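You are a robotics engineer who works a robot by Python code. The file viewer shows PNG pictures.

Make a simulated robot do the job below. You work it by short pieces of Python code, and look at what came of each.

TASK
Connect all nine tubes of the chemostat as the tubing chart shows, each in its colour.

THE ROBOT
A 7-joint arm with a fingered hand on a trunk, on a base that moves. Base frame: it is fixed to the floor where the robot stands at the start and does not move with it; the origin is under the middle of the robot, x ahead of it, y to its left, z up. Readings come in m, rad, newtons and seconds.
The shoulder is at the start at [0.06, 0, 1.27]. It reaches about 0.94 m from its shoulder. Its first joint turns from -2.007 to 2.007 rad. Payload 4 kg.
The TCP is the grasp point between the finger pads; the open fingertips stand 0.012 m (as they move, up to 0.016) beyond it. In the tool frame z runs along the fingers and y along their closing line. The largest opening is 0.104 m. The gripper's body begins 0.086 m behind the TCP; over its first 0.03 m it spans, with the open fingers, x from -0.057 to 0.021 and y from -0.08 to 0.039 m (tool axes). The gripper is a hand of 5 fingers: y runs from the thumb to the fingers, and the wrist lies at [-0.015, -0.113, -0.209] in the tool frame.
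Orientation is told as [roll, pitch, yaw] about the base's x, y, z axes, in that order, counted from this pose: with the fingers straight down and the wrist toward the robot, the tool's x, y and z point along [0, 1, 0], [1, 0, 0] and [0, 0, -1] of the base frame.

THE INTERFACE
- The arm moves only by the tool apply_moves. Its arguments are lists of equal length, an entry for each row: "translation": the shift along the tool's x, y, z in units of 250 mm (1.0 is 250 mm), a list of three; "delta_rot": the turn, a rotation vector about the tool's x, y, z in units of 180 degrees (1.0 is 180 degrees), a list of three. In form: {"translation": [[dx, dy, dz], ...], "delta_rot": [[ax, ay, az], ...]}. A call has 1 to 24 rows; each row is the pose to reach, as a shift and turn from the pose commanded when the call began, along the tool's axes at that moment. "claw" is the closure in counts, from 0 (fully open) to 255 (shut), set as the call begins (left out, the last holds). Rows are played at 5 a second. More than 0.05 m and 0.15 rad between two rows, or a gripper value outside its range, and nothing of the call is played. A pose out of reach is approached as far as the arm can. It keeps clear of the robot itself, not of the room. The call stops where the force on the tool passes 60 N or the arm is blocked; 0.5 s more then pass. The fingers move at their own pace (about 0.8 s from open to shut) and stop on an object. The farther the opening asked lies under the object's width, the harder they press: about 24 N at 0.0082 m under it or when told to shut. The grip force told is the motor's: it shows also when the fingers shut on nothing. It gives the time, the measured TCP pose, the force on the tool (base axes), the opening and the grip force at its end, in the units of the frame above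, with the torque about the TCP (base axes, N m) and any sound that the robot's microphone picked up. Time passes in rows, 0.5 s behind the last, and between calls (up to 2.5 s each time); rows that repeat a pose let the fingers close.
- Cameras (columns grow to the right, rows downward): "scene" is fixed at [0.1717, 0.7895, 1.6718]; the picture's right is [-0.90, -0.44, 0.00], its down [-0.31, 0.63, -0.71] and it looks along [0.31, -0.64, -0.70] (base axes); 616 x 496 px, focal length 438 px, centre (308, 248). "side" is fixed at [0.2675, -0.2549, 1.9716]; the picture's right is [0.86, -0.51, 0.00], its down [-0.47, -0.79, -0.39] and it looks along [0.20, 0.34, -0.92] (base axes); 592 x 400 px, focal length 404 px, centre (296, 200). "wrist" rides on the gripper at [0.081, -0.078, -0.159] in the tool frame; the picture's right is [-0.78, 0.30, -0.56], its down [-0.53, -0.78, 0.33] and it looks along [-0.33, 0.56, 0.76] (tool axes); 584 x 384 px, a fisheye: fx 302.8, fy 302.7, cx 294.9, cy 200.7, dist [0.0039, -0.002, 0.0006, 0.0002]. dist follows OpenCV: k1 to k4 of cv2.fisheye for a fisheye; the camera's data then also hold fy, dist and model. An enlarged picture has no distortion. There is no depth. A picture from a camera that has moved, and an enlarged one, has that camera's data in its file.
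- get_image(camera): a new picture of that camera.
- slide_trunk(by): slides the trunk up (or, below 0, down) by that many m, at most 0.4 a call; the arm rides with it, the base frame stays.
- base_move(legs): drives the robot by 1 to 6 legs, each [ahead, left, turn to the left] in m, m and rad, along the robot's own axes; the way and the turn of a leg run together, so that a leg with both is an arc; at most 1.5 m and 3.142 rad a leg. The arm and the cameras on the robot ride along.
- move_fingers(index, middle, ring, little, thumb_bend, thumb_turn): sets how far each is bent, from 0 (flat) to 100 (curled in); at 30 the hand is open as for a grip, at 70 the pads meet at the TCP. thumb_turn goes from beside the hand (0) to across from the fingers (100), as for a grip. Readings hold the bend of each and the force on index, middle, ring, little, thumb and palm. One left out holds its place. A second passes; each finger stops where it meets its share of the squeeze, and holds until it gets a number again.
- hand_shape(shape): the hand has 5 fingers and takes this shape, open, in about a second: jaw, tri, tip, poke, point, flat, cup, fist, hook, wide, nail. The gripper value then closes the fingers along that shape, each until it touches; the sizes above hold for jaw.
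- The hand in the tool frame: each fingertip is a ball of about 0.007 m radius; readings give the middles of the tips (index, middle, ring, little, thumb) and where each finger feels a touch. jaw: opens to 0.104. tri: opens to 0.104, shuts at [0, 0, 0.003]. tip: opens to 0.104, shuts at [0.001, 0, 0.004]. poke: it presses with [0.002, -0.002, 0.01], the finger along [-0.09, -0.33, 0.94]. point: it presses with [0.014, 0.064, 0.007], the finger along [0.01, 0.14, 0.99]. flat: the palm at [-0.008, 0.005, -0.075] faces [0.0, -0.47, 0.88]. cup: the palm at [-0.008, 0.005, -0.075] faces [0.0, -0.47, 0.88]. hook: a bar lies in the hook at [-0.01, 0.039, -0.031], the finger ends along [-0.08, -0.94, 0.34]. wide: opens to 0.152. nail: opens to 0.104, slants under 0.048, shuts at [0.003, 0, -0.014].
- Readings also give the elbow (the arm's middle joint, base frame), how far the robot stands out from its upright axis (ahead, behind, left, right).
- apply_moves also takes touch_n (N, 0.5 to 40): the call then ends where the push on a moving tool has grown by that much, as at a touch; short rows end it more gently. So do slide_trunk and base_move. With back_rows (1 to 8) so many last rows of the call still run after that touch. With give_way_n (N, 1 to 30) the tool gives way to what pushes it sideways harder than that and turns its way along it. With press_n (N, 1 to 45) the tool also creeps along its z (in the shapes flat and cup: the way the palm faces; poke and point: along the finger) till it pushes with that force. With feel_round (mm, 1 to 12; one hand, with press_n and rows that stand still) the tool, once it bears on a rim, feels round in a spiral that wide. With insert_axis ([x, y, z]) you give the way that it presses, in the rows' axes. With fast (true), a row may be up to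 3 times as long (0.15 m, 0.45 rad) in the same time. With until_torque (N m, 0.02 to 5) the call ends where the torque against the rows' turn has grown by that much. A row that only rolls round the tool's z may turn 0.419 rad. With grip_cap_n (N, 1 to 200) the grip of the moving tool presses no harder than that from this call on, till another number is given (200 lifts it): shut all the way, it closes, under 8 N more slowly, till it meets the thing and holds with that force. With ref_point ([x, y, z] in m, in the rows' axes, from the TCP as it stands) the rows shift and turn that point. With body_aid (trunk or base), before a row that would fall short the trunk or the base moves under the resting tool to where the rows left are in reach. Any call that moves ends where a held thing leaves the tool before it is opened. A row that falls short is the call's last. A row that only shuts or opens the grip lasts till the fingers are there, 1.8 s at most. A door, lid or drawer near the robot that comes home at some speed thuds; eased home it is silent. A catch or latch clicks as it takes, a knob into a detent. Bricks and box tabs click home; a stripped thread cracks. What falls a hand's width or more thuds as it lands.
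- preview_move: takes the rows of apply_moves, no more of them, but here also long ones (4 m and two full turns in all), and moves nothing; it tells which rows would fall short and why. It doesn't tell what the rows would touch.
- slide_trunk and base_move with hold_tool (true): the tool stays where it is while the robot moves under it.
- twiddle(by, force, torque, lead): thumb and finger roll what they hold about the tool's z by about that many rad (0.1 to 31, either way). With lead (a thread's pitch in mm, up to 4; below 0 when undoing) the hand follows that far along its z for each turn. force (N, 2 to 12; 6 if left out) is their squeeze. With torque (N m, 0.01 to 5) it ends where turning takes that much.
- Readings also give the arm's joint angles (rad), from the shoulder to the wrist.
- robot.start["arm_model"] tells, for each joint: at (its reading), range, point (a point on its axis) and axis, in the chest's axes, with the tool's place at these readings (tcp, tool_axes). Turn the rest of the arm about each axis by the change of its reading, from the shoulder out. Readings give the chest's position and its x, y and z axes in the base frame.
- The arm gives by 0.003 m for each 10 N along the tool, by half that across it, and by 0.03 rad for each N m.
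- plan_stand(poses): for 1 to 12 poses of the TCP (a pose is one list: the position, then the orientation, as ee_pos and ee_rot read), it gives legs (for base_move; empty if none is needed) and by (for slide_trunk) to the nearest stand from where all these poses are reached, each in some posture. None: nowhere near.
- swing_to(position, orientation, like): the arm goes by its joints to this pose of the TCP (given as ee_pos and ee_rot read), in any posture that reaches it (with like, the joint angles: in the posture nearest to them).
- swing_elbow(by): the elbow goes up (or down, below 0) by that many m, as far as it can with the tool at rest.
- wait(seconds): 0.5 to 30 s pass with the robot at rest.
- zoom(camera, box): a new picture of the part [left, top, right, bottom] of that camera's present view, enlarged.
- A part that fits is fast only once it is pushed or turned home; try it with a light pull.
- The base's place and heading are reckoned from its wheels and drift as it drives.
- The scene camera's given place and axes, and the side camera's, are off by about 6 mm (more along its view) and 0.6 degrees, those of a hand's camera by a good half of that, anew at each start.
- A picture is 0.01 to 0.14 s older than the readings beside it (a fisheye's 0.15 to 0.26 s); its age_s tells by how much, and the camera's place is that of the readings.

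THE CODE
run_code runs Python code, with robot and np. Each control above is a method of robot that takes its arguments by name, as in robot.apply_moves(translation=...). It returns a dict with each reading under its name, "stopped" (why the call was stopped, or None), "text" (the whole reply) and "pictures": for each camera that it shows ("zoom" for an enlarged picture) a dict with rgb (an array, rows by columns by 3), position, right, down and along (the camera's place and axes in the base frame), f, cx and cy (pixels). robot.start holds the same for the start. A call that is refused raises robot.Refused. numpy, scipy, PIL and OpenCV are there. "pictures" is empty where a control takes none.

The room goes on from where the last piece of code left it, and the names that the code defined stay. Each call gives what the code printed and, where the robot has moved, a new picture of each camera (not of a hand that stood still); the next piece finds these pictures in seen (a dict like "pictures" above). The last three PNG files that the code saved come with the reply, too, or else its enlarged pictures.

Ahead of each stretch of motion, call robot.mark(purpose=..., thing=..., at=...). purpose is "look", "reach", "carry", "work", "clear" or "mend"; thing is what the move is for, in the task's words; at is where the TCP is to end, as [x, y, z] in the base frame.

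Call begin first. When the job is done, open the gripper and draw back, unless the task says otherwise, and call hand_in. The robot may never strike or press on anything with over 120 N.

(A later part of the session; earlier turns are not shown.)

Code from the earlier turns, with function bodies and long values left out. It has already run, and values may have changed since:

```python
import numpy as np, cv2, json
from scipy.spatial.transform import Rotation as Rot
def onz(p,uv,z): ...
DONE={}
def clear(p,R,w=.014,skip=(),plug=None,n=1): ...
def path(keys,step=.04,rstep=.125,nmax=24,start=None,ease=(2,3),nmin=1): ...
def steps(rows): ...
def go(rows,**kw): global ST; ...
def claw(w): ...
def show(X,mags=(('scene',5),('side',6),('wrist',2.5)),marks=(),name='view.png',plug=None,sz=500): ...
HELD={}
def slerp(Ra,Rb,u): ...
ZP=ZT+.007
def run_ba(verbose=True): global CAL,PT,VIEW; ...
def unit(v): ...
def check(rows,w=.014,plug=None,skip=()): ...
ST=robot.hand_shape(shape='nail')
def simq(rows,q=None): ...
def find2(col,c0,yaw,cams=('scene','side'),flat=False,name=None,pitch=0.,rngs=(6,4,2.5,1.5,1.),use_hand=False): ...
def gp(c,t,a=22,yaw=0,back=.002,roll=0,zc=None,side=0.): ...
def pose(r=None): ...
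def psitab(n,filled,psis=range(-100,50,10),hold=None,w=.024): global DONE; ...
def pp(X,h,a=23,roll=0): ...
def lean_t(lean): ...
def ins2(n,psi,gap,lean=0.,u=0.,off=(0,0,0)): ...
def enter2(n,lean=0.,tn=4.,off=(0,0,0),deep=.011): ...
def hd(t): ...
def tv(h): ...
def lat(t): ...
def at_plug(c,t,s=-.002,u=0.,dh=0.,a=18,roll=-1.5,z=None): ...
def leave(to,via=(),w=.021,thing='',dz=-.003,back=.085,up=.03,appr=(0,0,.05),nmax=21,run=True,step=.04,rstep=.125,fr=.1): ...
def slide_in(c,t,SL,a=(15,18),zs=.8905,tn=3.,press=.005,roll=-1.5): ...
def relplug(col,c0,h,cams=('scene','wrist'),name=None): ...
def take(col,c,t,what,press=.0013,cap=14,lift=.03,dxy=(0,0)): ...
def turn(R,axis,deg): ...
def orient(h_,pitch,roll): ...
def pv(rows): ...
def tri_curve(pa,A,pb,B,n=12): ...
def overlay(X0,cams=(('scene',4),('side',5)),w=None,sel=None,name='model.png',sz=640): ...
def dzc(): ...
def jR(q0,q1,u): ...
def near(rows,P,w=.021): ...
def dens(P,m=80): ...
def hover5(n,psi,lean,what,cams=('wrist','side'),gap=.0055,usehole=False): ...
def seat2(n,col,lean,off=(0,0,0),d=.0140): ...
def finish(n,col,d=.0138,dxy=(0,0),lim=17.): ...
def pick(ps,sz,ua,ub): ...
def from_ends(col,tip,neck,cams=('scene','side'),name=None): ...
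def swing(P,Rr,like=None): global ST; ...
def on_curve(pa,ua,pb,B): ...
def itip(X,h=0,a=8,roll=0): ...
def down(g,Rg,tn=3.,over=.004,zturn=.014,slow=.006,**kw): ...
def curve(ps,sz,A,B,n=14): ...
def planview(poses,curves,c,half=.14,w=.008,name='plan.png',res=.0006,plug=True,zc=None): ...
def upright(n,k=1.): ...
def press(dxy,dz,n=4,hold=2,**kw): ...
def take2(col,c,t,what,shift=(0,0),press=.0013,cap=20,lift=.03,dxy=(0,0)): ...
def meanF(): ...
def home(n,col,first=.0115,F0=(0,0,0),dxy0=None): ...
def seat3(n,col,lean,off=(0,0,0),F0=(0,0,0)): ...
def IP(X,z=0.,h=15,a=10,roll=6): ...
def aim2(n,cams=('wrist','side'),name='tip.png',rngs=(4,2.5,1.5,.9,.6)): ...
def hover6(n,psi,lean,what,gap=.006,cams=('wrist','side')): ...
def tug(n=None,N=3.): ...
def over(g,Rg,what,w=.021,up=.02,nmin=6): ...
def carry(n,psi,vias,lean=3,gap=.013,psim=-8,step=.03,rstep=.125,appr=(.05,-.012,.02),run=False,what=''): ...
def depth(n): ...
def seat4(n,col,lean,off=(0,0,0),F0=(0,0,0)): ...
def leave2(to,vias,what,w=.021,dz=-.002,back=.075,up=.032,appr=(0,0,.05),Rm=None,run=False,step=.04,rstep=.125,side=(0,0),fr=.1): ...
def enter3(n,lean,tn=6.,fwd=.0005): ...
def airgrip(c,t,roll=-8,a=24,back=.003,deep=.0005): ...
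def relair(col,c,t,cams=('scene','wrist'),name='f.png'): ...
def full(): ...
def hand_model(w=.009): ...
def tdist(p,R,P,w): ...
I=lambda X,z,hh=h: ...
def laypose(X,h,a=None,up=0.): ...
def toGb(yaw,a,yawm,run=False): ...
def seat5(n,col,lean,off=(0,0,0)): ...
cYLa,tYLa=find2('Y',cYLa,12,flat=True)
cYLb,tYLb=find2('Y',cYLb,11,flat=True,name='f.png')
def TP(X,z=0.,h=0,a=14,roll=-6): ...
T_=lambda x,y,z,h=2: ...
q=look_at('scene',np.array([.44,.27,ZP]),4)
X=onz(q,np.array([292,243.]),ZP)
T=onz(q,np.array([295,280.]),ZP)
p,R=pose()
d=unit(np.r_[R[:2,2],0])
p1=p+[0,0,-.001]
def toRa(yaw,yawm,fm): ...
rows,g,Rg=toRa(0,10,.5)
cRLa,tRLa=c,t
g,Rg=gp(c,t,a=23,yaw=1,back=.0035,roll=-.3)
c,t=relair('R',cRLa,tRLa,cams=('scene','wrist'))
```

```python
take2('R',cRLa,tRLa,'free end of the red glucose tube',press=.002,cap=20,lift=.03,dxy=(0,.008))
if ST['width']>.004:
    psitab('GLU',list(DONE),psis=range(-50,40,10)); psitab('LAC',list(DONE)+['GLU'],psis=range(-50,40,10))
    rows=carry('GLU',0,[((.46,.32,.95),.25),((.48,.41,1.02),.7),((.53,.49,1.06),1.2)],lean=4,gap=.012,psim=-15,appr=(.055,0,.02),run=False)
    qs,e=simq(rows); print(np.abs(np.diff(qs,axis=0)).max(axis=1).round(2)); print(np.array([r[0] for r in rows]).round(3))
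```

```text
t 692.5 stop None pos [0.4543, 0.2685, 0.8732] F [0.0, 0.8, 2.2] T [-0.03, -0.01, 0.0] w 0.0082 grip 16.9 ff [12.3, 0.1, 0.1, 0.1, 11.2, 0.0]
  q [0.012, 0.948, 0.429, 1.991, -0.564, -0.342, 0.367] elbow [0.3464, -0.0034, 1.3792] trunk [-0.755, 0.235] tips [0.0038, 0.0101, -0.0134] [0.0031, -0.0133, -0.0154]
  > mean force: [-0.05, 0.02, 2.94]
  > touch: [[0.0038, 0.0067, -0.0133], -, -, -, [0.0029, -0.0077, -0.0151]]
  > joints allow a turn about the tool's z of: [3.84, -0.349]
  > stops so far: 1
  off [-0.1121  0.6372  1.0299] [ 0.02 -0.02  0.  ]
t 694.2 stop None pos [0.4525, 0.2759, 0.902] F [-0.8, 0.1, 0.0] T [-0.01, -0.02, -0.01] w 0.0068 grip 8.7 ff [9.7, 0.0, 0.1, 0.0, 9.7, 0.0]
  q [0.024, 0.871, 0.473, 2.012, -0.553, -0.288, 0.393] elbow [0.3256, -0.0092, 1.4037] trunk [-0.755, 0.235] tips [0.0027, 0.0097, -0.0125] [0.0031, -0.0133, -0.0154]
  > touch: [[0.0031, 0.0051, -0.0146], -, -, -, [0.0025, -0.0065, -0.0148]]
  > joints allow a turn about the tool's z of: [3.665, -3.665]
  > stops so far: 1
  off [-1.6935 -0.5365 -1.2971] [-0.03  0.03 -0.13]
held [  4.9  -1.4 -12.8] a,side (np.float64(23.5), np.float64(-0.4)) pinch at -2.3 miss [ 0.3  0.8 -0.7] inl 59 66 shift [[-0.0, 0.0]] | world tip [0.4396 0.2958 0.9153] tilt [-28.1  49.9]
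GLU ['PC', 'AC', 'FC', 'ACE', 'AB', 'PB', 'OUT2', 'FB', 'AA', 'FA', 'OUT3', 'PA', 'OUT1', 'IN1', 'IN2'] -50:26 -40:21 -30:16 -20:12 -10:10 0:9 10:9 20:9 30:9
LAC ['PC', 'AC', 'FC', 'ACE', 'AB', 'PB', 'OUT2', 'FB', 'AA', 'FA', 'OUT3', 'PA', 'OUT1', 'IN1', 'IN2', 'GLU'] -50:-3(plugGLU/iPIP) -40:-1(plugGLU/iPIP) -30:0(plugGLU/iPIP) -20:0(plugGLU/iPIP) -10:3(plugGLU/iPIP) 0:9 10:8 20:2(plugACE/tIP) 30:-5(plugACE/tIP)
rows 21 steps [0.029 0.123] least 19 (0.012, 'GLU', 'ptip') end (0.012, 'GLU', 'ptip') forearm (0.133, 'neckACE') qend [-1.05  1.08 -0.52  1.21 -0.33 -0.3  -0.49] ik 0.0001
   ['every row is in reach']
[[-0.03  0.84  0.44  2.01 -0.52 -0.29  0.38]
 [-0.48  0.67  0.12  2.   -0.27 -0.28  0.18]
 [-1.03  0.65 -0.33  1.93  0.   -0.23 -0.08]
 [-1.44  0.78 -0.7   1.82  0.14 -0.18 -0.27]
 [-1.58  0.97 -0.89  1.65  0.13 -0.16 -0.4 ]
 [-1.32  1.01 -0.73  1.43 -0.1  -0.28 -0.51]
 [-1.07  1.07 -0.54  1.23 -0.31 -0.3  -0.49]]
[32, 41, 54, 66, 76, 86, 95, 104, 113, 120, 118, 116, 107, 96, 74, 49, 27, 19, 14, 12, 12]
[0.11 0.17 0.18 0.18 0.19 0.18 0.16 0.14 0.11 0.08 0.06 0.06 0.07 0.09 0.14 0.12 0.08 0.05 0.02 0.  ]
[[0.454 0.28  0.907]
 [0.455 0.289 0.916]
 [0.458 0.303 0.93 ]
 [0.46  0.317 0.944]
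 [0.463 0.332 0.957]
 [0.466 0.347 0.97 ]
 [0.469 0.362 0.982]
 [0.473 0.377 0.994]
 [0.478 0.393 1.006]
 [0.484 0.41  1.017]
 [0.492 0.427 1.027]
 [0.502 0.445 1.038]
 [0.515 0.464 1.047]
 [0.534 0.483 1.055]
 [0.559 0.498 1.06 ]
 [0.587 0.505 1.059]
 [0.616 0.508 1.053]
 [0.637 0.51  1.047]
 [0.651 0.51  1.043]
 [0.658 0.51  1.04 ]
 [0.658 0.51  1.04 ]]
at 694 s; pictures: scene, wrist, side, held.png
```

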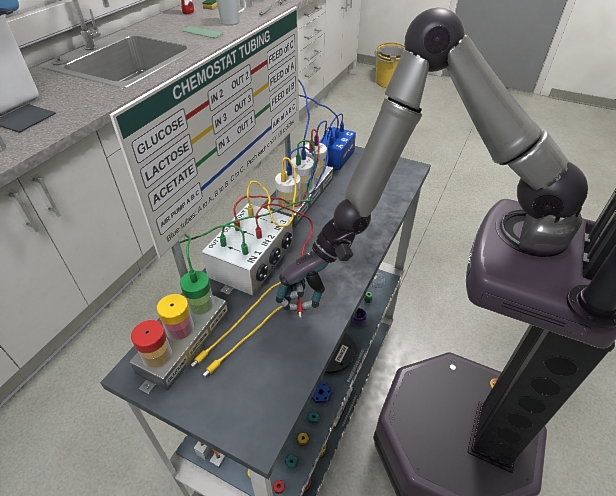

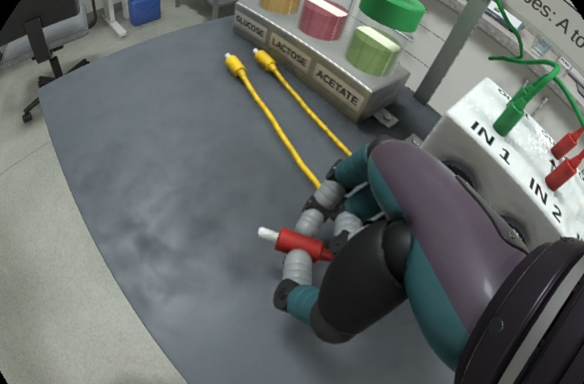

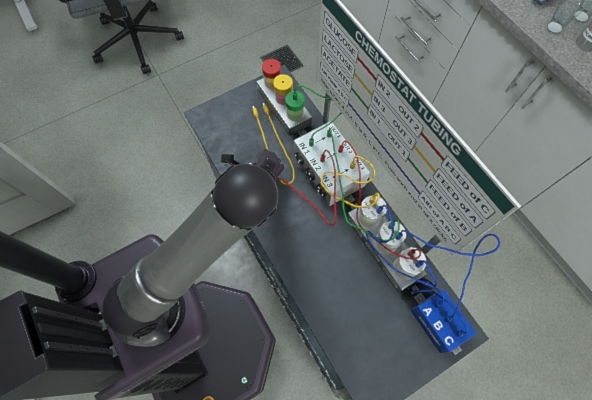

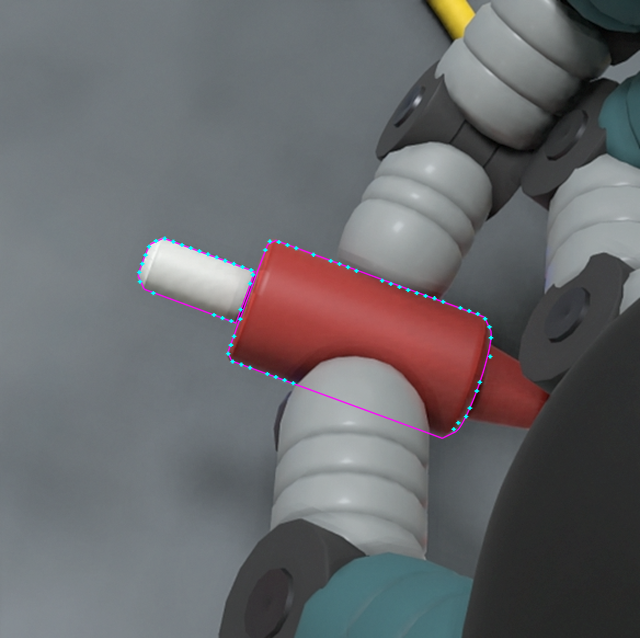

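```python
import io,contextlib
def mk(n,psi,vias,lean,gap,psim,appr,step=.03,rstep=.125):
    p,R=pose(); h,Rh=ins2(n,psi,gap,lean); Rm=ins2(n,psim,gap,lean+3)[1]; d=np.array([np.cos(np.radians(psi)),np.sin(np.radians(psi)),0])
    O=lambda f: slerp(R,Rm,f) if f<=1 else slerp(Rm,Rh,f-1)
    keys=[(np.array(v,float),O(f)) for v,f in vias]+[(h-d*appr[0]+[appr[1],0,appr[2]],O(1.9)),(h,Rh)]
    rows=path(keys,step=step,rstep=rstep,ease=(2,3),nmax=23); return rows+[rows[-1]]
for psi,psim,f in((0,-45,(.35,.85,1.3)),(-5,-35,(.4,.9,1.3)),(-8,-55,(.4,.9,1.4)),(0,-25,(.5,.95,1.3))):
    rows=mk('GLU',psi,[((.46,.31,.955),f[0]),((.48,.40,1.03),f[1]),((.53,.49,1.06),f[2])],4,.012,psim,(.055,0,.02)); qs,e=simq(rows)
    print(psi,psim,len(rows),'min|q6|',np.abs(qs[:,5]).min().round(2),'maxdq',np.abs(np.diff(qs,axis=0)).max().round(2),'q1',qs[::3,0].round(2),qs[-1].round(2))
```

```text
0 -45 22 min|q6| 0.01 maxdq 0.27 q1 [-0.04 -0.65 -1.39 -1.73 -1.73 -1.56 -1.22 -1.14] [-1.14  1.14 -0.71  1.21 -0.47 -0.34 -0.19]
-5 -35 22 min|q6| 0.0 maxdq 0.24 q1 [-0.03 -0.57 -1.26 -1.7  -1.78 -1.59 -1.23 -1.14] [-1.14  1.13 -0.67  1.19 -0.21 -0.23 -0.43]
-8 -55 22 min|q6| 0.02 maxdq 0.29 q1 [-0.04 -0.71 -1.46 -1.73 -1.72 -1.58 -1.31 -1.23] [-1.23  1.21 -0.85  1.17 -0.36 -0.2  -0.09]
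0 -25 23 min|q6| 0.07 maxdq 0.19 q1 [-0.03 -0.48 -1.05 -1.53 -1.76 -1.62 -1.16 -0.98] [-0.98  1.05 -0.4   1.21 -0.22 -0.28 -0.7 ]
at 694 s; pictures: none, as the robot has not moved
```

```python
for psi,psim,f,v in((0,10,(.35,.85,1.3),0),(0,20,(.4,.9,1.3),0),(5,15,(.55,1,1.4),1),(0,0,(.6,1,1.4),1),(0,-10,(.7,1,1.4),1),(-10,-10,(.7,1,1.4),1)):
    V=[((.46,.31,.955),f[0]),((.48,.40,1.03),f[1]),((.53,.49,1.06),f[2])] if v==0 else [((.475,.285,.96),f[0]),((.50,.35,1.02),f[1]),((.54,.48,1.05),f[2])]
    rows=mk('GLU',psi,V,4,.012,psim,(.055,0,.015)); qs,e=simq(rows)
    print(psi,psim,len(rows),np.round(steps(rows),3),'min|q6|',np.abs(qs[:,5]).min().round(2),'maxdq',np.abs(np.diff(qs,axis=0)).max().round(2),'q1',qs[::3,0].round(2),qs[-1].round(2),min(clear(*r,.008,plug=(HELD['c'],HELD['t']))[0] for r in rows[1:-4]))
```

```text
0 10 24 [0.029 0.119] min|q6| 0.27 maxdq 0.1 q1 [-0.01 -0.25 -0.52 -0.74 -0.93 -1.06 -1.06 -0.95] [-0.94  1.04 -0.32  1.21 -0.14 -0.27 -0.85] 0.0244
0 20 24 [0.03  0.127] min|q6| 0.27 maxdq 0.12 q1 [-0.   -0.2  -0.4  -0.56 -0.69 -0.83 -0.97 -0.93] [-0.92  1.03 -0.28  1.21 -0.1  -0.27 -0.92] 0.026
5 15 24 [0.033 0.137] min|q6| 0.3 maxdq 0.12 q1 [ 0.   -0.19 -0.38 -0.52 -0.64 -0.79 -0.89 -0.8 ] [-0.79  1.01 -0.1   1.21 -0.3  -0.3  -0.91] 0.0276
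0 0 24 [0.032 0.131] min|q6| 0.27 maxdq 0.12 q1 [-0.01 -0.28 -0.57 -0.8  -1.   -1.12 -1.09 -0.93] [-0.91  1.03 -0.26  1.21 -0.08 -0.27 -0.95] 0.0264
0 -10 24 [0.031 0.13 ] min|q6| 0.27 maxdq 0.13 q1 [-0.02 -0.35 -0.71 -1.01 -1.25 -1.32 -1.17 -0.94] [-0.91  1.03 -0.27  1.21 -0.09 -0.27 -0.93] 0.0261
-10 -10 24 [0.031 0.131] min|q6| 0.17 maxdq 0.13 q1 [-0.02 -0.36 -0.72 -1.02 -1.26 -1.37 -1.33 -1.15] [-1.12  1.12 -0.59  1.16  0.41 -0.17 -1.07] 0.0262
at 694 s; pictures: none, as the robot has not moved
```

```python
rows=mk('GLU',2,[((.46,.31,.955),.38),((.48,.40,1.03),.88),((.53,.49,1.06),1.3)],4,.012,15,(.055,0,.018))
if check(rows,w=.008,plug=(HELD['c'],HELD['t'])):
    robot.mark(purpose='carry',thing='red tube end from IN 2 to GLUCOSE',at=rows[-1][0].tolist()); go(rows)
    if ST['width']>.004: aim2('GLU',cams=('wrist','side','scene'))
    ps=show(np.array([.60,.32,1.0]),mags=(('scene',2.3),('side',2.8)),sz=560)
```

```text
rows 24 steps [0.03  0.124] least 22 (0.012, 'GLU', 'ptip') end (0.012, 'GLU', 'ptip') forearm (0.128, 'neckACE') qend [-0.88  1.03 -0.24  1.21 -0.21 -0.29 -0.86] ik 0.0
   ['every row is in reach']
t 699.2 stop None pos [0.6578, 0.5108, 1.0406] F [-0.6, -0.1, -0.3] T [-0.01, -0.01, -0.01] w 0.0067 grip 8.8 ff [9.1, 0.0, 0.0, 0.0, 9.6, 0.0]
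  q [-0.881, 1.016, -0.237, 1.225, -0.197, -0.302, -0.874] elbow [0.248, 0.231, 1.3596] trunk [-0.755, 0.235] tips [0.0038, 0.009, -0.0143] [0.0031, -0.0145, -0.0145]
  > touch: [[0.0045, 0.0052, -0.0138], -, -, -, [0.0022, -0.0088, -0.015]]
  > joints allow a turn about the tool's z of: [2.443, -1.571]
  > stops so far: 1
  off [-0.8264 -0.0951  0.3528] [ 0.45 -0.07 -0.03]
held [  5.4  -1.7 -12.1] a,side (np.float64(16.2), np.float64(3.2)) pinch at -2.8 miss [ 0.4  0.9 -1.6] inl 62 68 shift [[-0.0, 0.0]] | world tip [0.6391 0.51   1.0166] tilt [-11.2   3.7]
all views: moved [0.5 0.3 1.6] points [62, 27, 0] inl 74 89 shift [[-1.6, -0.5], [0.1, -0.2], [0.0, 0.0]]
a,side (np.float64(15.5), np.float64(2.9)) tip to port mm [  3.4  -1.3 -13.4] tilt [-11.9   3.3]
at 705 s; pictures: scene, wrist, side, tip.png, view.png
```

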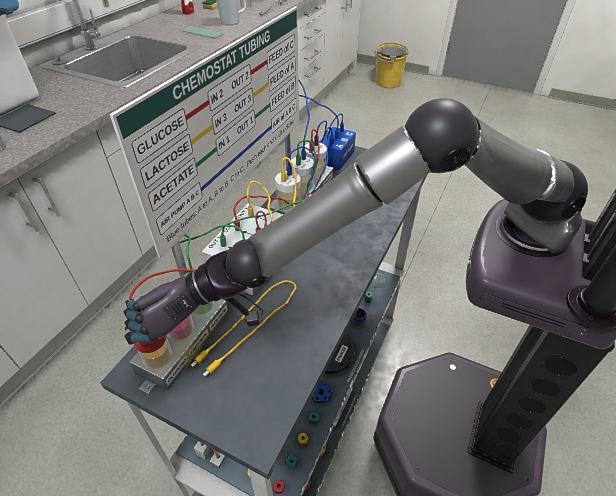

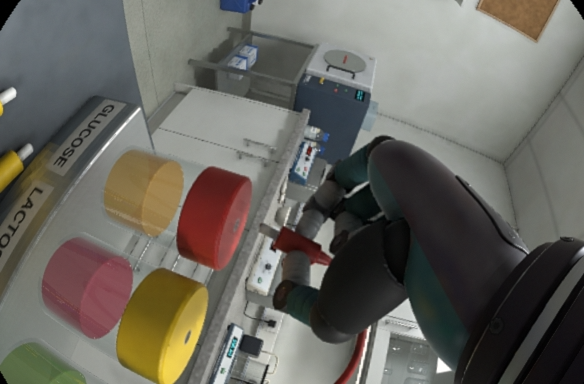

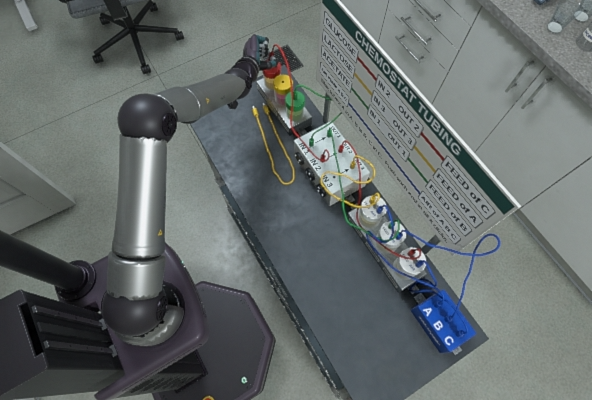

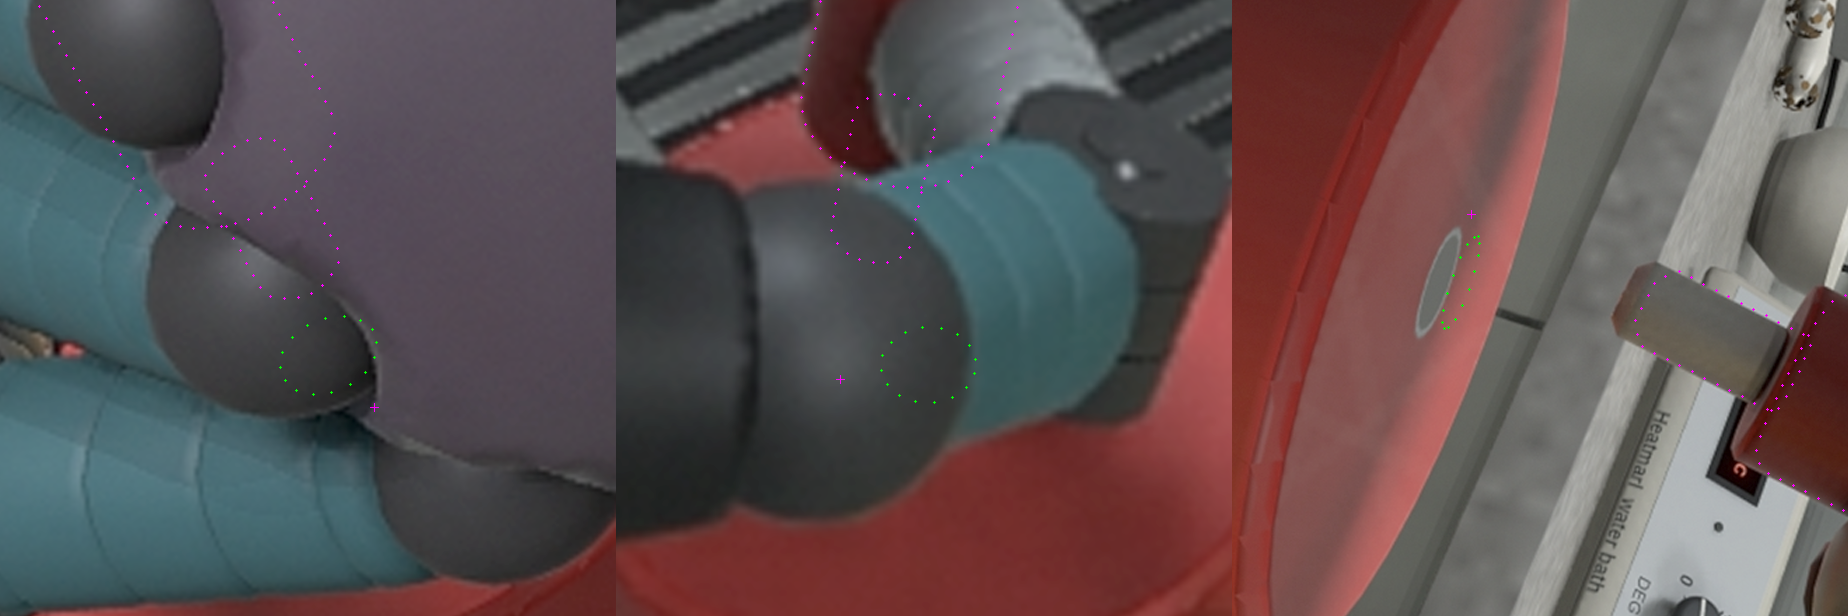

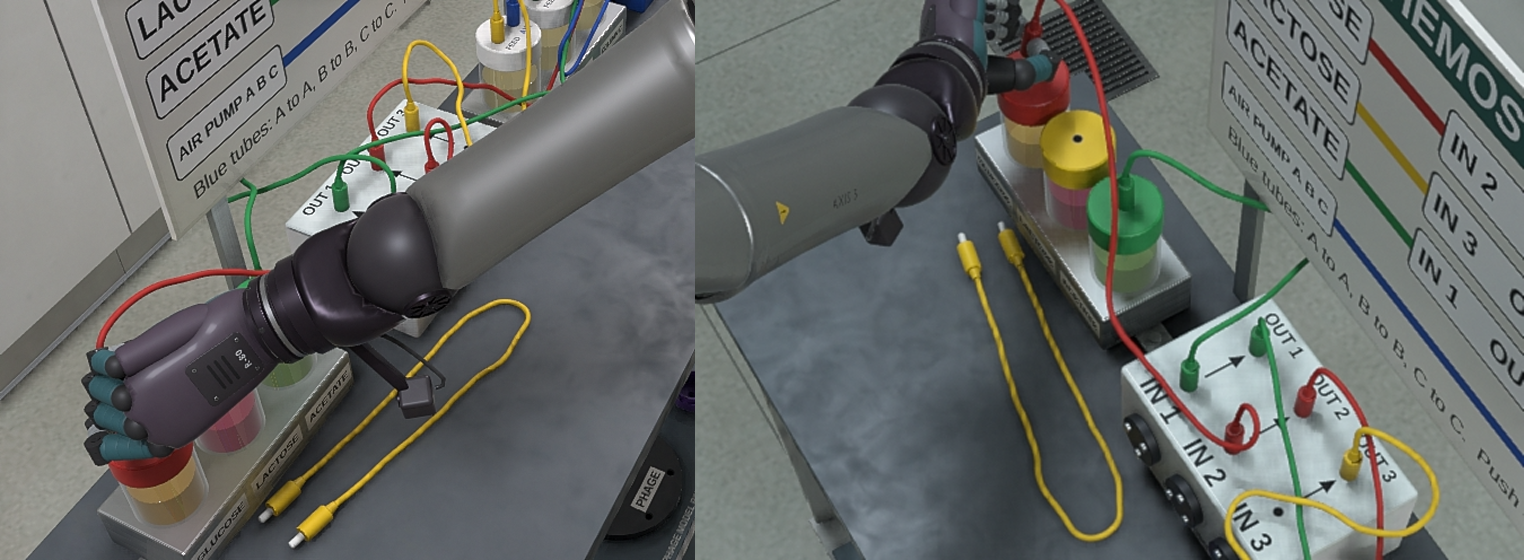

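```python
print(simq([ins2('GLU',2,.005,5),ins2('GLU',2,-.012,5,1)])[0].round(2))
e=hover6('GLU',2,5,'red tube end from IN 2 to GLUCOSE',gap=.005)
```

```text
[[-0.98  1.07 -0.38  1.24 -0.1  -0.39 -0.96]
 [-0.99  1.11 -0.39  1.24 -0.08 -0.42 -0.96]]
seated [(0.0049, 'GLU', 'itip'), (0.0086, 'LAC', 'tIP'), (0.0601, 'ACE', 'tIP')]
rows 5 steps [0.002 0.057] least 3 (0.005, 'GLU', 'ptip') end (0.005, 'GLU', 'ptip') forearm (0.126, 'ACE') qend [-0.97  1.07 -0.38  1.24 -0.1  -0.39 -0.96] ik 0.0
   ['every row is in reach']
t 709.0 stop None pos [0.6596, 0.5134, 1.0342] F [0.2, -1.0, -0.6] T [0.01, 0.0, -0.01] w 0.0067 grip 9.2 ff [8.6, 0.0, 0.1, 0.1, 9.0, 0.0]
  q [-0.969, 1.066, -0.37, 1.236, -0.115, -0.384, -0.962] elbow [0.2347, 0.251, 1.3438] trunk [-0.755, 0.235] tips [0.0029, 0.01, -0.0129] [0.0036, -0.013, -0.0152]
  > touch: [[0.0043, 0.0049, -0.0139], -, -, -, [0.0033, -0.0077, -0.0145]]
  > joints allow a turn about the tool's z of: [2.443, -1.745]
  > stops so far: 1
  off [1.3175 1.6623 0.7891] [-0.29  0.2   0.23]
held [  5.5  -1.3 -11.8] a,side (np.float64(14.1), np.float64(2.3)) pinch at -2.7 miss [ 0.5  0.3 -1.9] inl 57 64 shift [[-0.0, 0.0]] | world tip [0.6429 0.5104 1.0091] tilt [-6.5 -1.2]
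all views: moved [ 0.2 -0.5  1. ] points [59, 24] inl 70 83 shift [[-0.7, -0.9], [0.1, -0.1]]
a,side (np.float64(14.8), np.float64(2.8)) tip to port mm [-0.7 -1.2 -5.2] tilt [-5.8 -0.7]
at 714 s; pictures: scene, wrist, side, tip.png
```

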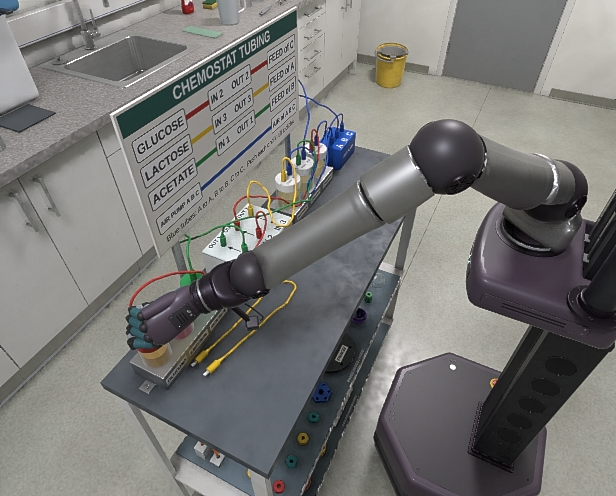

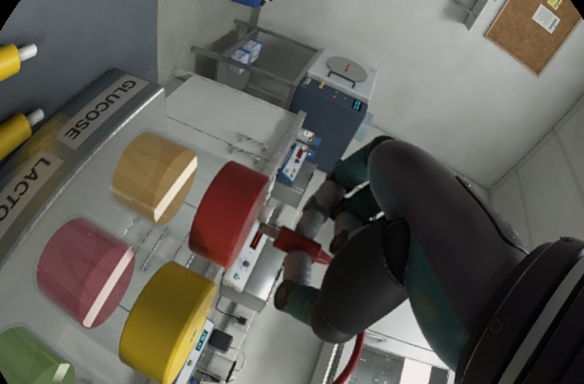

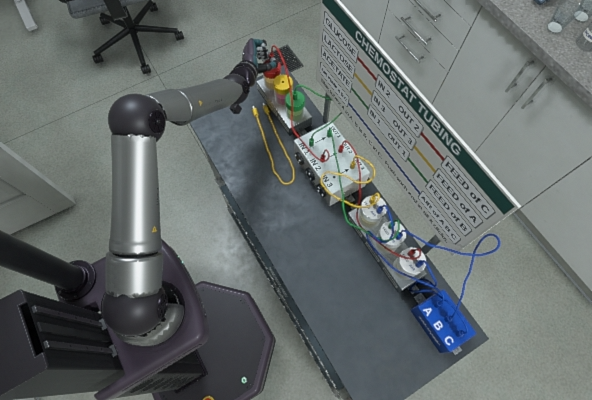

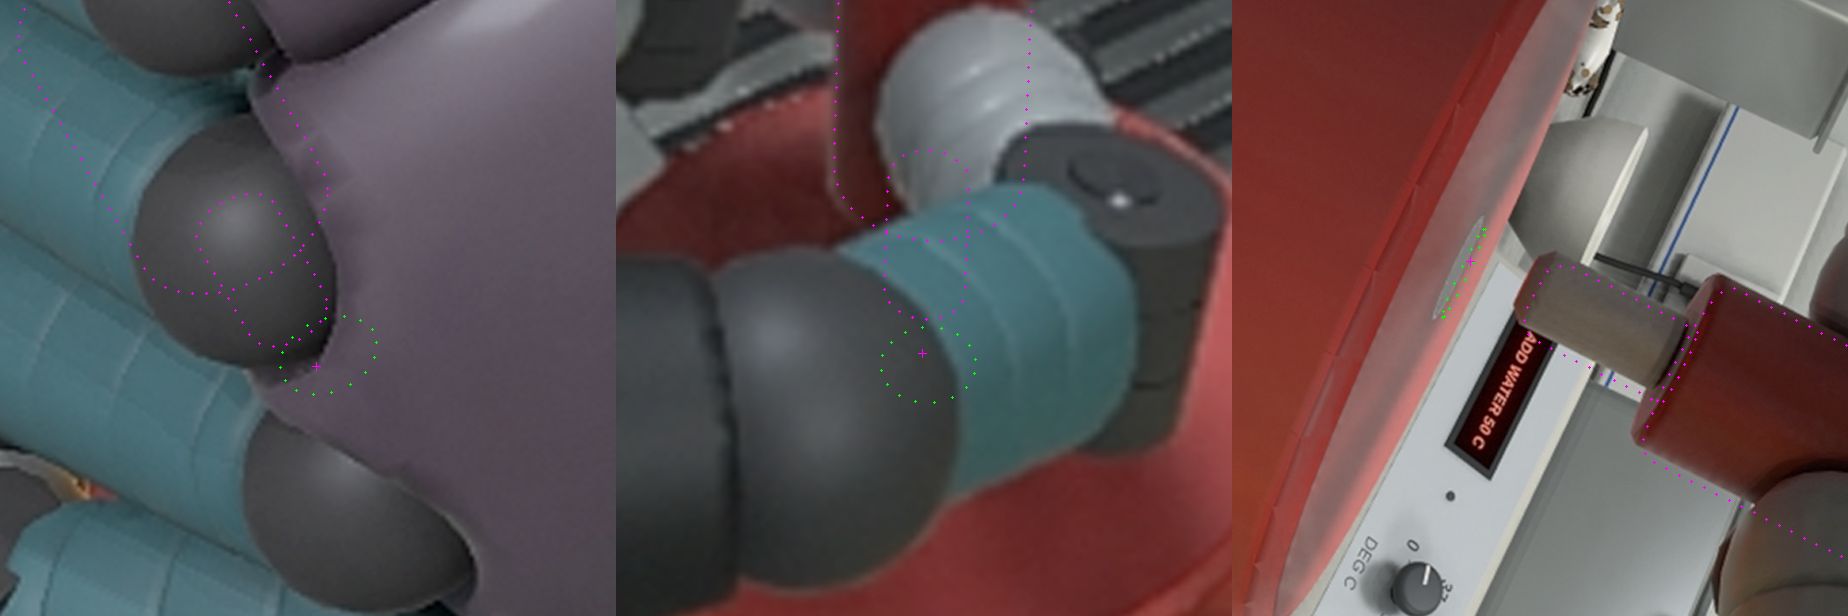

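```python
print(seat5('GLU','R',5))
```

```text
t 716.3 stop stopped in row 9: the force on the tool changed by as much as was asked; the commanded pose now lies on the row's line, as far along as the tool got pos [0.6558, 0.5121, 1.0237] F [1.6, -1.1, 1.0] T [0.03, -0.08, 0.06] w 0.0048 grip 18.8 ff [16.9, 0.1, 0.1, 0.1, 16.7, 0.1]
  q [-0.988, 1.091, -0.393, 1.251, -0.077, -0.429, -0.976] elbow [0.2312, 0.2612, 1.3354] trunk [-0.755, 0.235] tips [0.0044, 0.0092, -0.013] [0.0023, -0.0106, -0.016]
  > touch: [[0.005, 0.0059, -0.0113], -, -, -, [0.0043, -0.0059, -0.0139]]
  > joints allow a turn about the tool's z of: [2.443, -1.745]
  > stops so far: 1
  > stopped in row 9: the force on the tool changed by as much as was asked; the commanded pose now lies on the row's line, as far along as the tool got
  off [-0.0867 -0.0236  4.6675] [-0.12 -0.08  0.02]
depth mm 6.0
t 717.9 stop None pos [0.6566, 0.5112, 1.019] F [0.6, -3.0, 16.3] T [0.01, 0.23, 0.05] w 0.0045 grip 21.9 ff [18.4, 0.0, 0.0, 0.0, 21.3, 0.1]
  q [-0.984, 1.11, -0.393, 1.237, -0.07, -0.443, -0.974] elbow [0.2337, 0.2616, 1.3292] trunk [-0.755, 0.235] tips [0.0029, 0.0074, -0.0128] [0.0007, -0.011, -0.0151]
  > mean force: [0.73, -1.63, 15.99]
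  > touch: [[0.0038, 0.0065, -0.0117], -, -, -, [0.0025, -0.0062, -0.0151]]
  > joints allow a turn about the tool's z of: [2.269, -1.745]
  > stops so far: 1
  off [ 0.4038 -0.0429 10.2145] [ 0.6  -0.25  0.12]
  sank 3.9 []
t 719.2 stop None pos [0.6562, 0.5109, 1.0185] F [1.3, -1.6, 16.7] T [0.05, 0.2, 0.04] w 0.0049 grip 21.8 ff [18.4, 0.1, 0.0, 0.1, 22.0, 0.1]
  q [-0.984, 1.11, -0.393, 1.239, -0.07, -0.449, -0.974] elbow [0.2349, 0.2596, 1.329] trunk [-0.755, 0.235] tips [0.0029, 0.0074, -0.0128] [0.0007, -0.011, -0.0151]
  > mean force: [1.35, -1.61, 16.87]
  > touch: [[0.004, 0.0062, -0.0124], -, -, -, [0.0018, -0.0066, -0.0148]]
  > joints allow a turn about the tool's z of: [2.269, -1.745]
  > stops so far: 1
  off [-1.0235  0.8083  1.1843] [ 0.03 -0.05 -0.02]
  sank 0.5 []
t 720.3 stop None pos [0.6576, 0.5101, 1.0145] F [-1.0, 1.6, 14.3] T [0.05, 0.17, 0.0] w 0.0051 grip 21.8 ff [20.0, 0.0, 0.0, 0.1, 19.7, 0.0]
  q [-0.979, 1.114, -0.389, 1.241, -0.075, -0.454, -0.97] elbow [0.2355, 0.2602, 1.3306] trunk [-0.755, 0.235] tips [0.0044, 0.0076, -0.0137] [0.0029, -0.0111, -0.0166]
  > mean force: [-0.79, 0.75, 13.69]
  > touch: [[0.0045, 0.006, -0.0126], -, -, -, [0.003, -0.0056, -0.0151]]
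  > joints allow a turn about the tool's z of: [2.269, -1.745]
  > heard: snap
  > stops so far: 1
  off [ 0.4402  0.5825 -2.3574] [-0.01  0.16  0.07]
  sank 4.7 ['heard: snap']
t 721.4 stop None pos [0.6568, 0.5089, 1.0162] F [-1.4, 1.9, 3.5] T [-0.01, 0.03, -0.01] w 0.005 grip 22.2 ff [22.0, 0.0, 0.0, 0.0, 19.1, 0.0]
  q [-0.979, 1.105, -0.389, 1.25, -0.082, -0.445, -0.97] elbow [0.2362, 0.2569, 1.3325] trunk [-0.755, 0.235] tips [0.004, 0.0077, -0.0132] [0.0043, -0.0114, -0.0157]
  > touch: [[0.0053, 0.0065, -0.0118], -, -, -, [0.004, -0.006, -0.0154]]
  > joints allow a turn about the tool's z of: [2.443, -1.745]
  > stops so far: 1
  off [-0.4608 -1.6344 -9.0296] [-0.44  0.23 -0.1 ]
t 722.0 stop None pos [0.6568, 0.5085, 1.0167] F [-0.8, 2.4, 0.4] T [0.0, -0.01, 0.0] w 0.0051 grip 22.1 ff [23.0, 0.0, 0.1, 0.0, 18.6, 0.1]
  q [-0.981, 1.101, -0.391, 1.253, -0.082, -0.443, -0.97] elbow [0.2341, 0.2588, 1.3367] trunk [-0.755, 0.235] tips [0.0041, 0.0095, -0.0129] [0.0039, -0.0097, -0.0154]
  > touch: [[0.0051, 0.0065, -0.0114], -, -, -, [0.0046, -0.0061, -0.0149]]
  > joints allow a turn about the tool's z of: [2.443, -1.745]
  > stops so far: 1
  off [ 0.0019 -0.6287 -1.5937] [-0.1   0.02 -0.03]
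pull N 0.4
snapped True {'PC': 'B', 'AC': 'B', 'FC': 'R', 'ACE': 'G', 'AB': 'B', 'PB': 'B', 'OUT2': 'R', 'FB': 'G', 'AA': 'B', 'FA': 'Y', 'OUT3': 'Y', 'PA': 'B', 'OUT1': 'G', 'IN1': 'G', 'IN2': 'R'}
True
at 722 s; pictures: scene, wrist, side, tip.png
```

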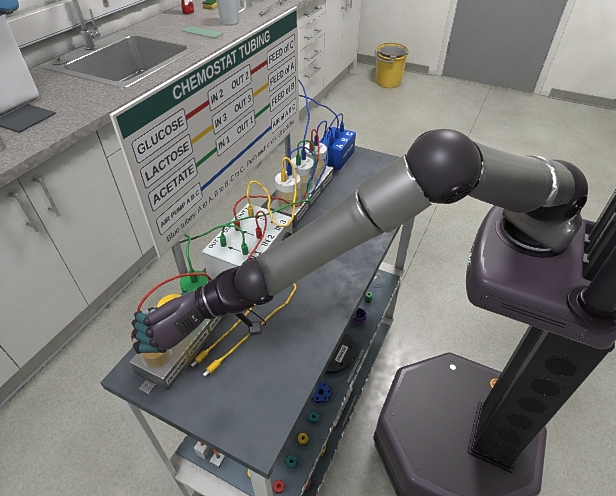

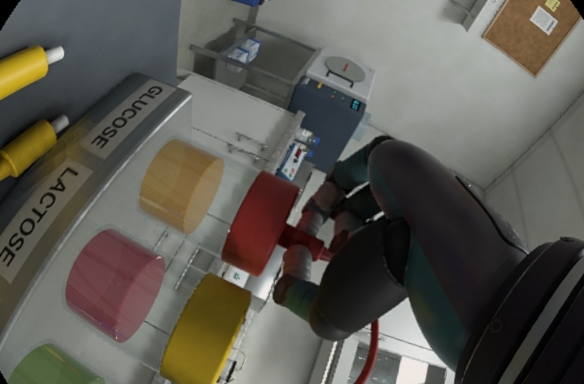

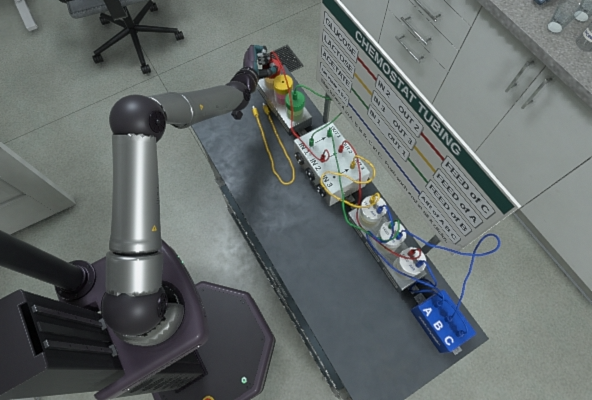

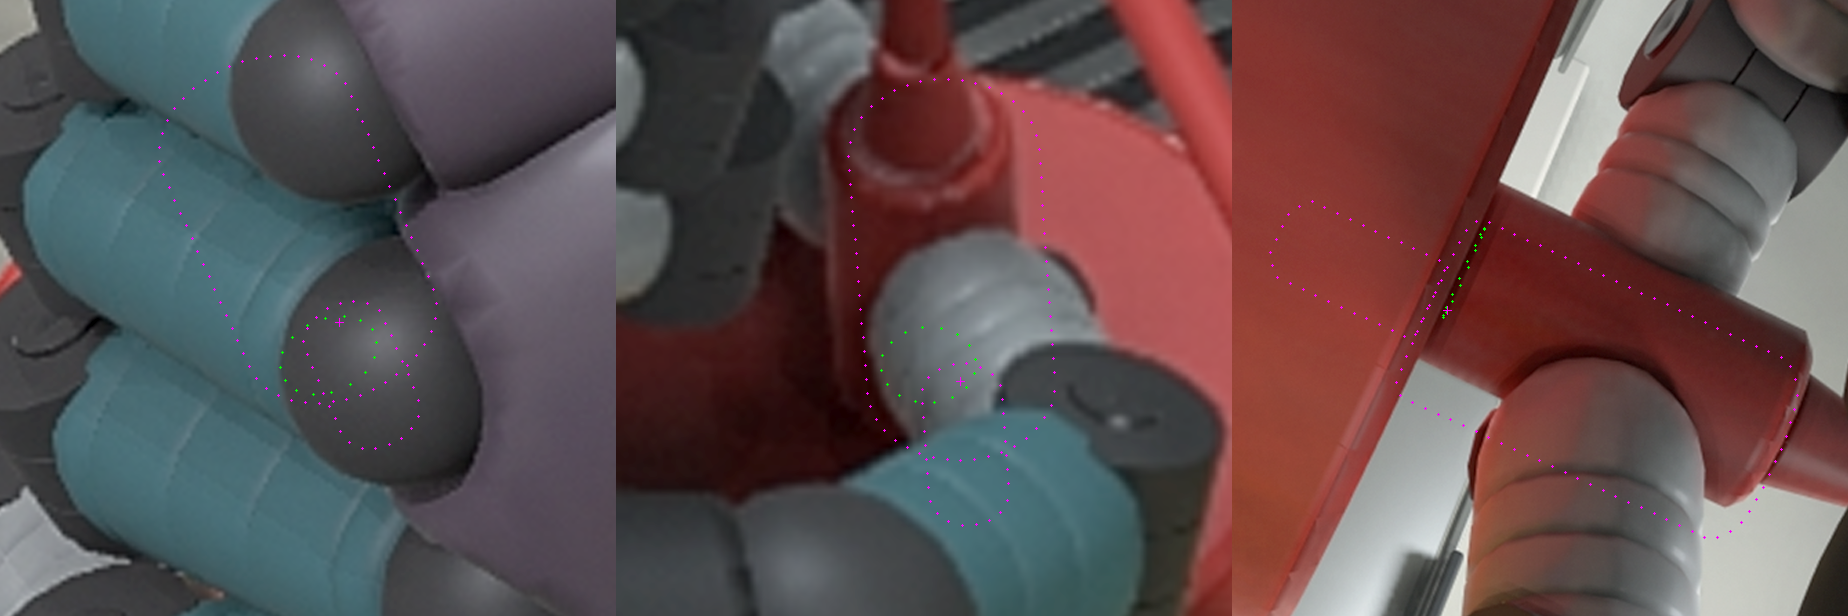

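```python
p,R=pose(); q=p+[-.0003,.0008,.0027]
robot.mark(purpose='work',thing='check the tube end in GLUCOSE with a light pull',at=q.tolist())
go([(p+(q-p)*u,R) for u in(.5,1,1,1)]); F=meanF(); print(F,(pose()[0]-p)*1000)
if F[2]<-1.2: DONE['GLU']='R'
ps=show(PT['GLU']+[0,0,.005],mags=(('side',6),('wrist',4)),sz=480)
```

```text
t 722.8 stop None pos [0.6581, 0.508, 1.0181] F [-1.3, 1.2, -6.2] T [-0.03, -0.1, -0.02] w 0.0051 grip 22.0 ff [20.9, 0.0, 0.0, 0.0, 18.9, 0.0]
  q [-0.983, 1.098, -0.393, 1.253, -0.08, -0.438, -0.972] elbow [0.2337, 0.2623, 1.3363] trunk [-0.755, 0.235] tips [0.0036, 0.0083, -0.0133] [0.0068, -0.011, -0.0165]
  > mean force: [-1.39, 2.04, -4.67]
  > touch: [[0.0053, 0.0053, -0.0116], -, -, -, [0.0052, -0.0059, -0.0147]]
  > joints allow a turn about the tool's z of: [2.443, -1.745]
  > stops so far: 1
  off [ 1.5651 -1.1114 -0.8176] [-0.2  -0.01 -0.15]
[-1.39  2.04 -4.67] [ 0.9393 -0.3345  1.7485]
at 723 s; pictures: scene, wrist, side, view.png
```

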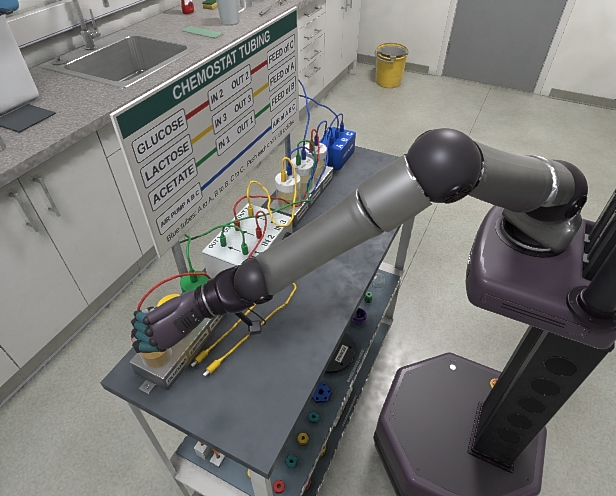

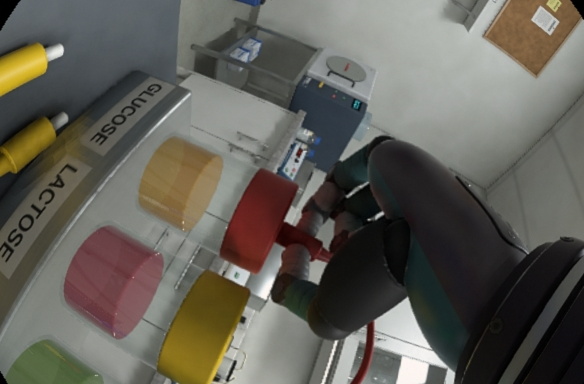

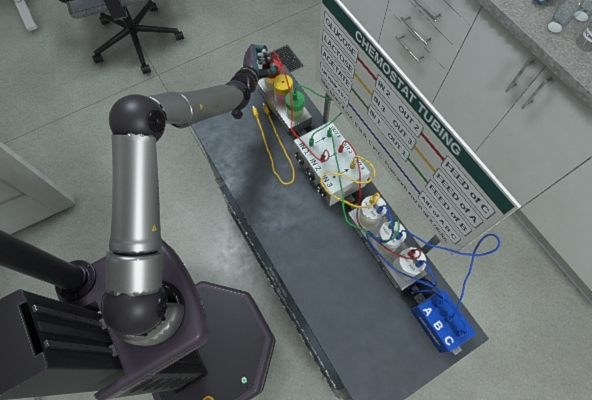

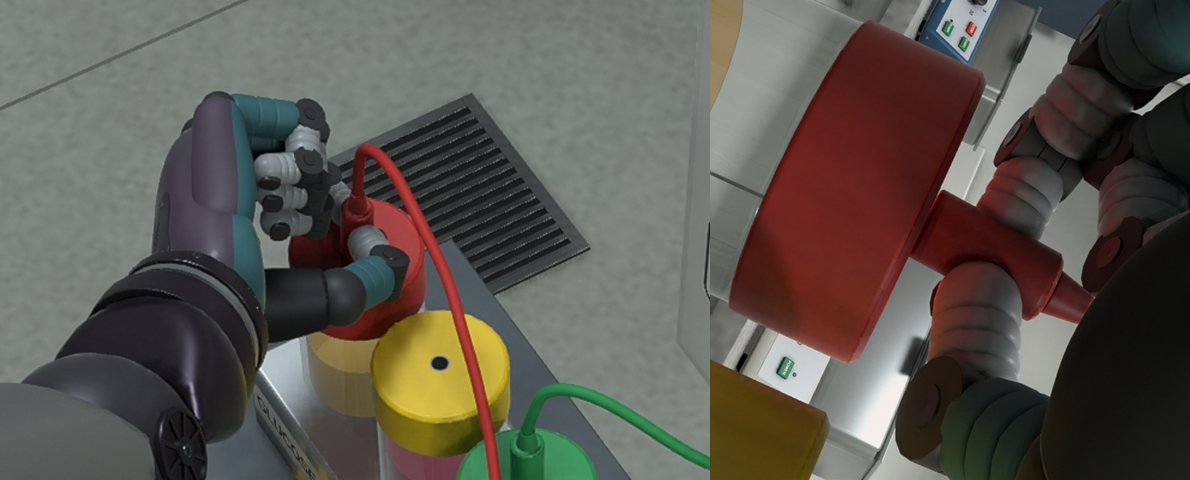

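```python
ps=show(np.array([.61,.34,1.0]),mags=(('scene',2.8),('side',3.4)),sz=600)
cYLa,tYLa=find2('Y',cYLa,12,flat=True); cYLb,tYLb=find2('Y',cYLb,10,flat=True)
S=((cYLa+cYLb)/2-.013*tYLa)[:2]; print(S)
p,R=pose(); d=unit(np.r_[R[:2,2],0]); p1=p+[0,0,.001]
def toY(h,a,yawm,fm,xm,zm,pr=True):
    E=IP(S,.026,h,a,5); Rm=slerp(Rot.from_rotvec([0,0,np.radians(yawm)]).as_matrix()@R,E[1],fm)
    keys=[(p1-d*.035+[0,0,.006],R),(p1+[-.12,0,.015],slerp(R,Rm,.25)),(np.array([xm,.485,zm]),Rm),(E[0]+[-.015,0,.04],slerp(Rm,E[1],.85)),E]
    rows=[(p1,R),(p1,R)]+path(keys,step=.035,rstep=.135,start=(p1,R),ease=(4,3),nmax=21); rows+=[rows[-1]]
    qs,e=simq(rows+[IP(S,0,h,a,5),IP(S-[.06,0],0,h,a,5)])
    if pr: print(h,a,yawm,fm,len(rows),np.round(steps(rows),3),'min|q6|',np.abs(qs[:,5]).min().round(2),'maxdq',np.abs(np.diff(qs,axis=0)).max().round(2),'q1',qs[::4,0].round(2),qs[-1].round(2),round(e,4),min(clear(*r,.104)[0] for r in rows[4:]))
    return rows
for yawm,fm in((0,.5),(-50,.2),(-80,.1),(20,.6)):
    for zm in(1.0,): toY(8,16,yawm,fm,.48,zm)
```

```text
plug [0.5504 0.4638 0.8877] yaw 12.3 pitch -0.2 inl 120 127
plug [0.5856 0.4565 0.8875] yaw 8.8 pitch 0.4 inl 132 137
[0.5653 0.4474]
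8 16 0 0.5 24 [0.031 0.138] min|q6| 0.25 maxdq 0.24 q1 [-0.98 -1.09 -1.41 -1.5  -1.25 -0.97 -0.92] [-1.09  0.94 -0.19  1.59  2.14 -0.3  -0.96] 0.0001 0.0139
8 16 -50 0.2 24 [0.031 0.149] min|q6| 0.0 maxdq 0.62 q1 [-0.98 -1.13 -1.79 -1.71 -1.67 -1.61 -1.57] [-1.74  1.59 -1.38  1.58  1.68  0.77  0.35] 0.0002 0.0152
8 16 -80 0.1 24 [0.032 0.162] min|q6| 0.07 maxdq 0.62 q1 [-0.98 -1.18 -1.72 -1.48 -1.54 -1.59 -1.56] [-1.73  1.54 -1.34  1.59  1.63  0.73  0.35] 0.0001 0.0165
8 16 20 0.6 24 [0.029 0.138] min|q6| 0.27 maxdq 0.21 q1 [-0.98 -1.09 -1.32 -1.37 -1.25 -0.94 -0.89] [-1.05  0.93 -0.14  1.59  2.06 -0.33 -0.91] 0.0001 0.0135
at 723 s; pictures: view.png
```

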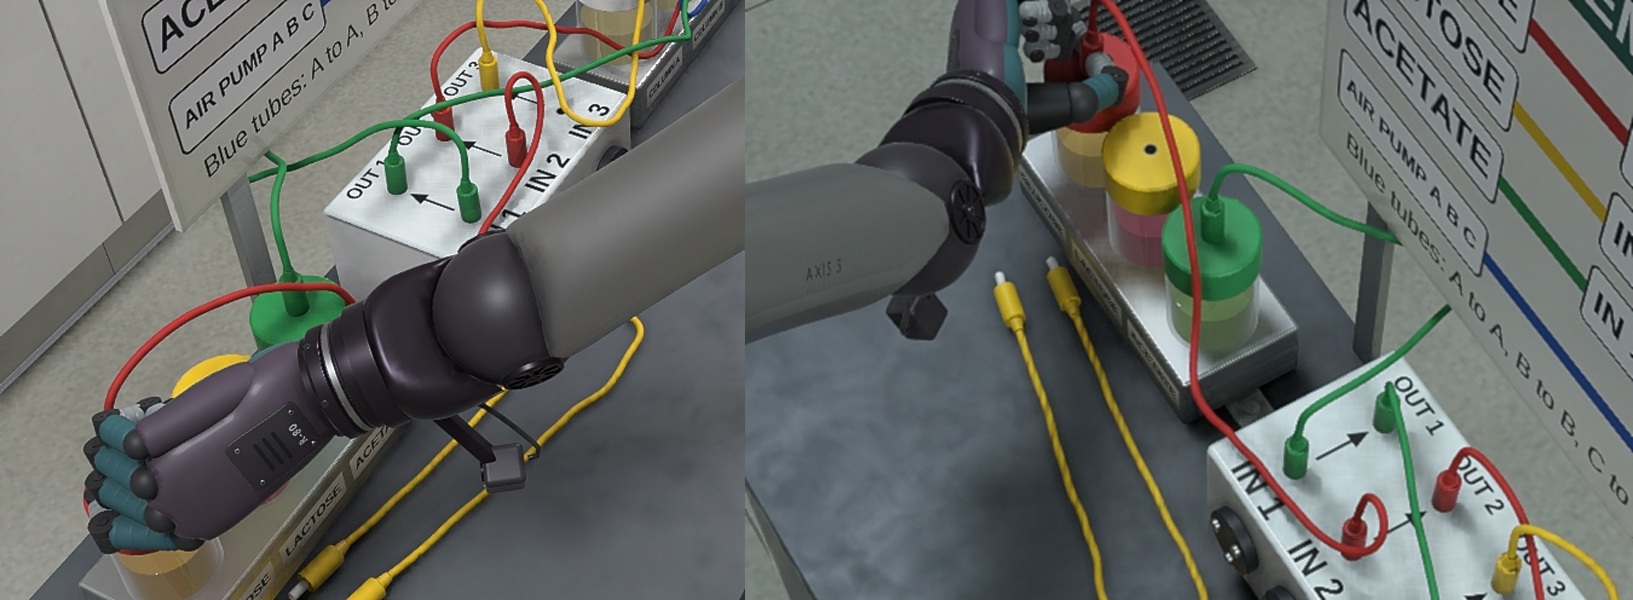

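```python
S=((cYLa+cYLb)/2-.016*tYLa)[:2]
rows=toY(9,19,25,.62,.48,1.0)
if check(rows[3:],w=.104):
    robot.mark(purpose='reach',thing='yellow lactose tube: part its two ends',at=IP(S,0,9,19,5)[0].tolist()); go(rows,claw=0)
    p,R=pose(); it=p+R@np.array(ST['fingertips'][0]); print('index',it,'wanted',S)
    ps=show(np.array([.565,.45,.89]),mags=(('scene',6),('wrist',3)),sz=520,marks=[((it[0],it[1],ZP),.007)])
```

```text
9 19 25 0.62 24 [0.029 0.14 ] min|q6| 0.27 maxdq 0.23 q1 [-0.98 -1.09 -1.28 -1.28 -1.24 -0.94 -0.9 ] [-1.09  0.93 -0.19  1.62  1.95 -0.27 -0.74] 0.0001 0.0134
rows 21 steps [0.029 0.14 ] least 0 (0.012, 'LAC', 'ttip') end (0.0289, 'table', 'itip') forearm (0.135, 'ACE') qend [-0.87  0.93 -0.02  1.49  2.08 -0.35 -1.05] ik 0.0
   ['every row is in reach']
t 730.0 stop None pos [0.5077, 0.4544, 0.9265] F [0.8, 0.0, -0.3] T [-0.02, 0.03, 0.02] w 0.1037 grip 0.1 ff [0.0, 0.0, 0.1, 0.0, 0.1, 0.0]
  q [-0.89, 0.916, -0.056, 1.491, 2.135, -0.332, -1.086] elbow [0.236, 0.2191, 1.3874] trunk [-0.755, 0.235] tips [-0.0005, 0.0584, 0.0025] [0.0001, -0.0597, 0.002]
  > joints allow a turn about the tool's z of: [2.094, -3.491]
  > stops so far: 1
  off [0.2056 1.0157 2.6738] [ 0.2   0.21 -0.1 ]
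index [0.564  0.4451 0.9185] wanted [0.5646 0.4445]
at 730 s; pictures: scene, wrist, side, view.png
```

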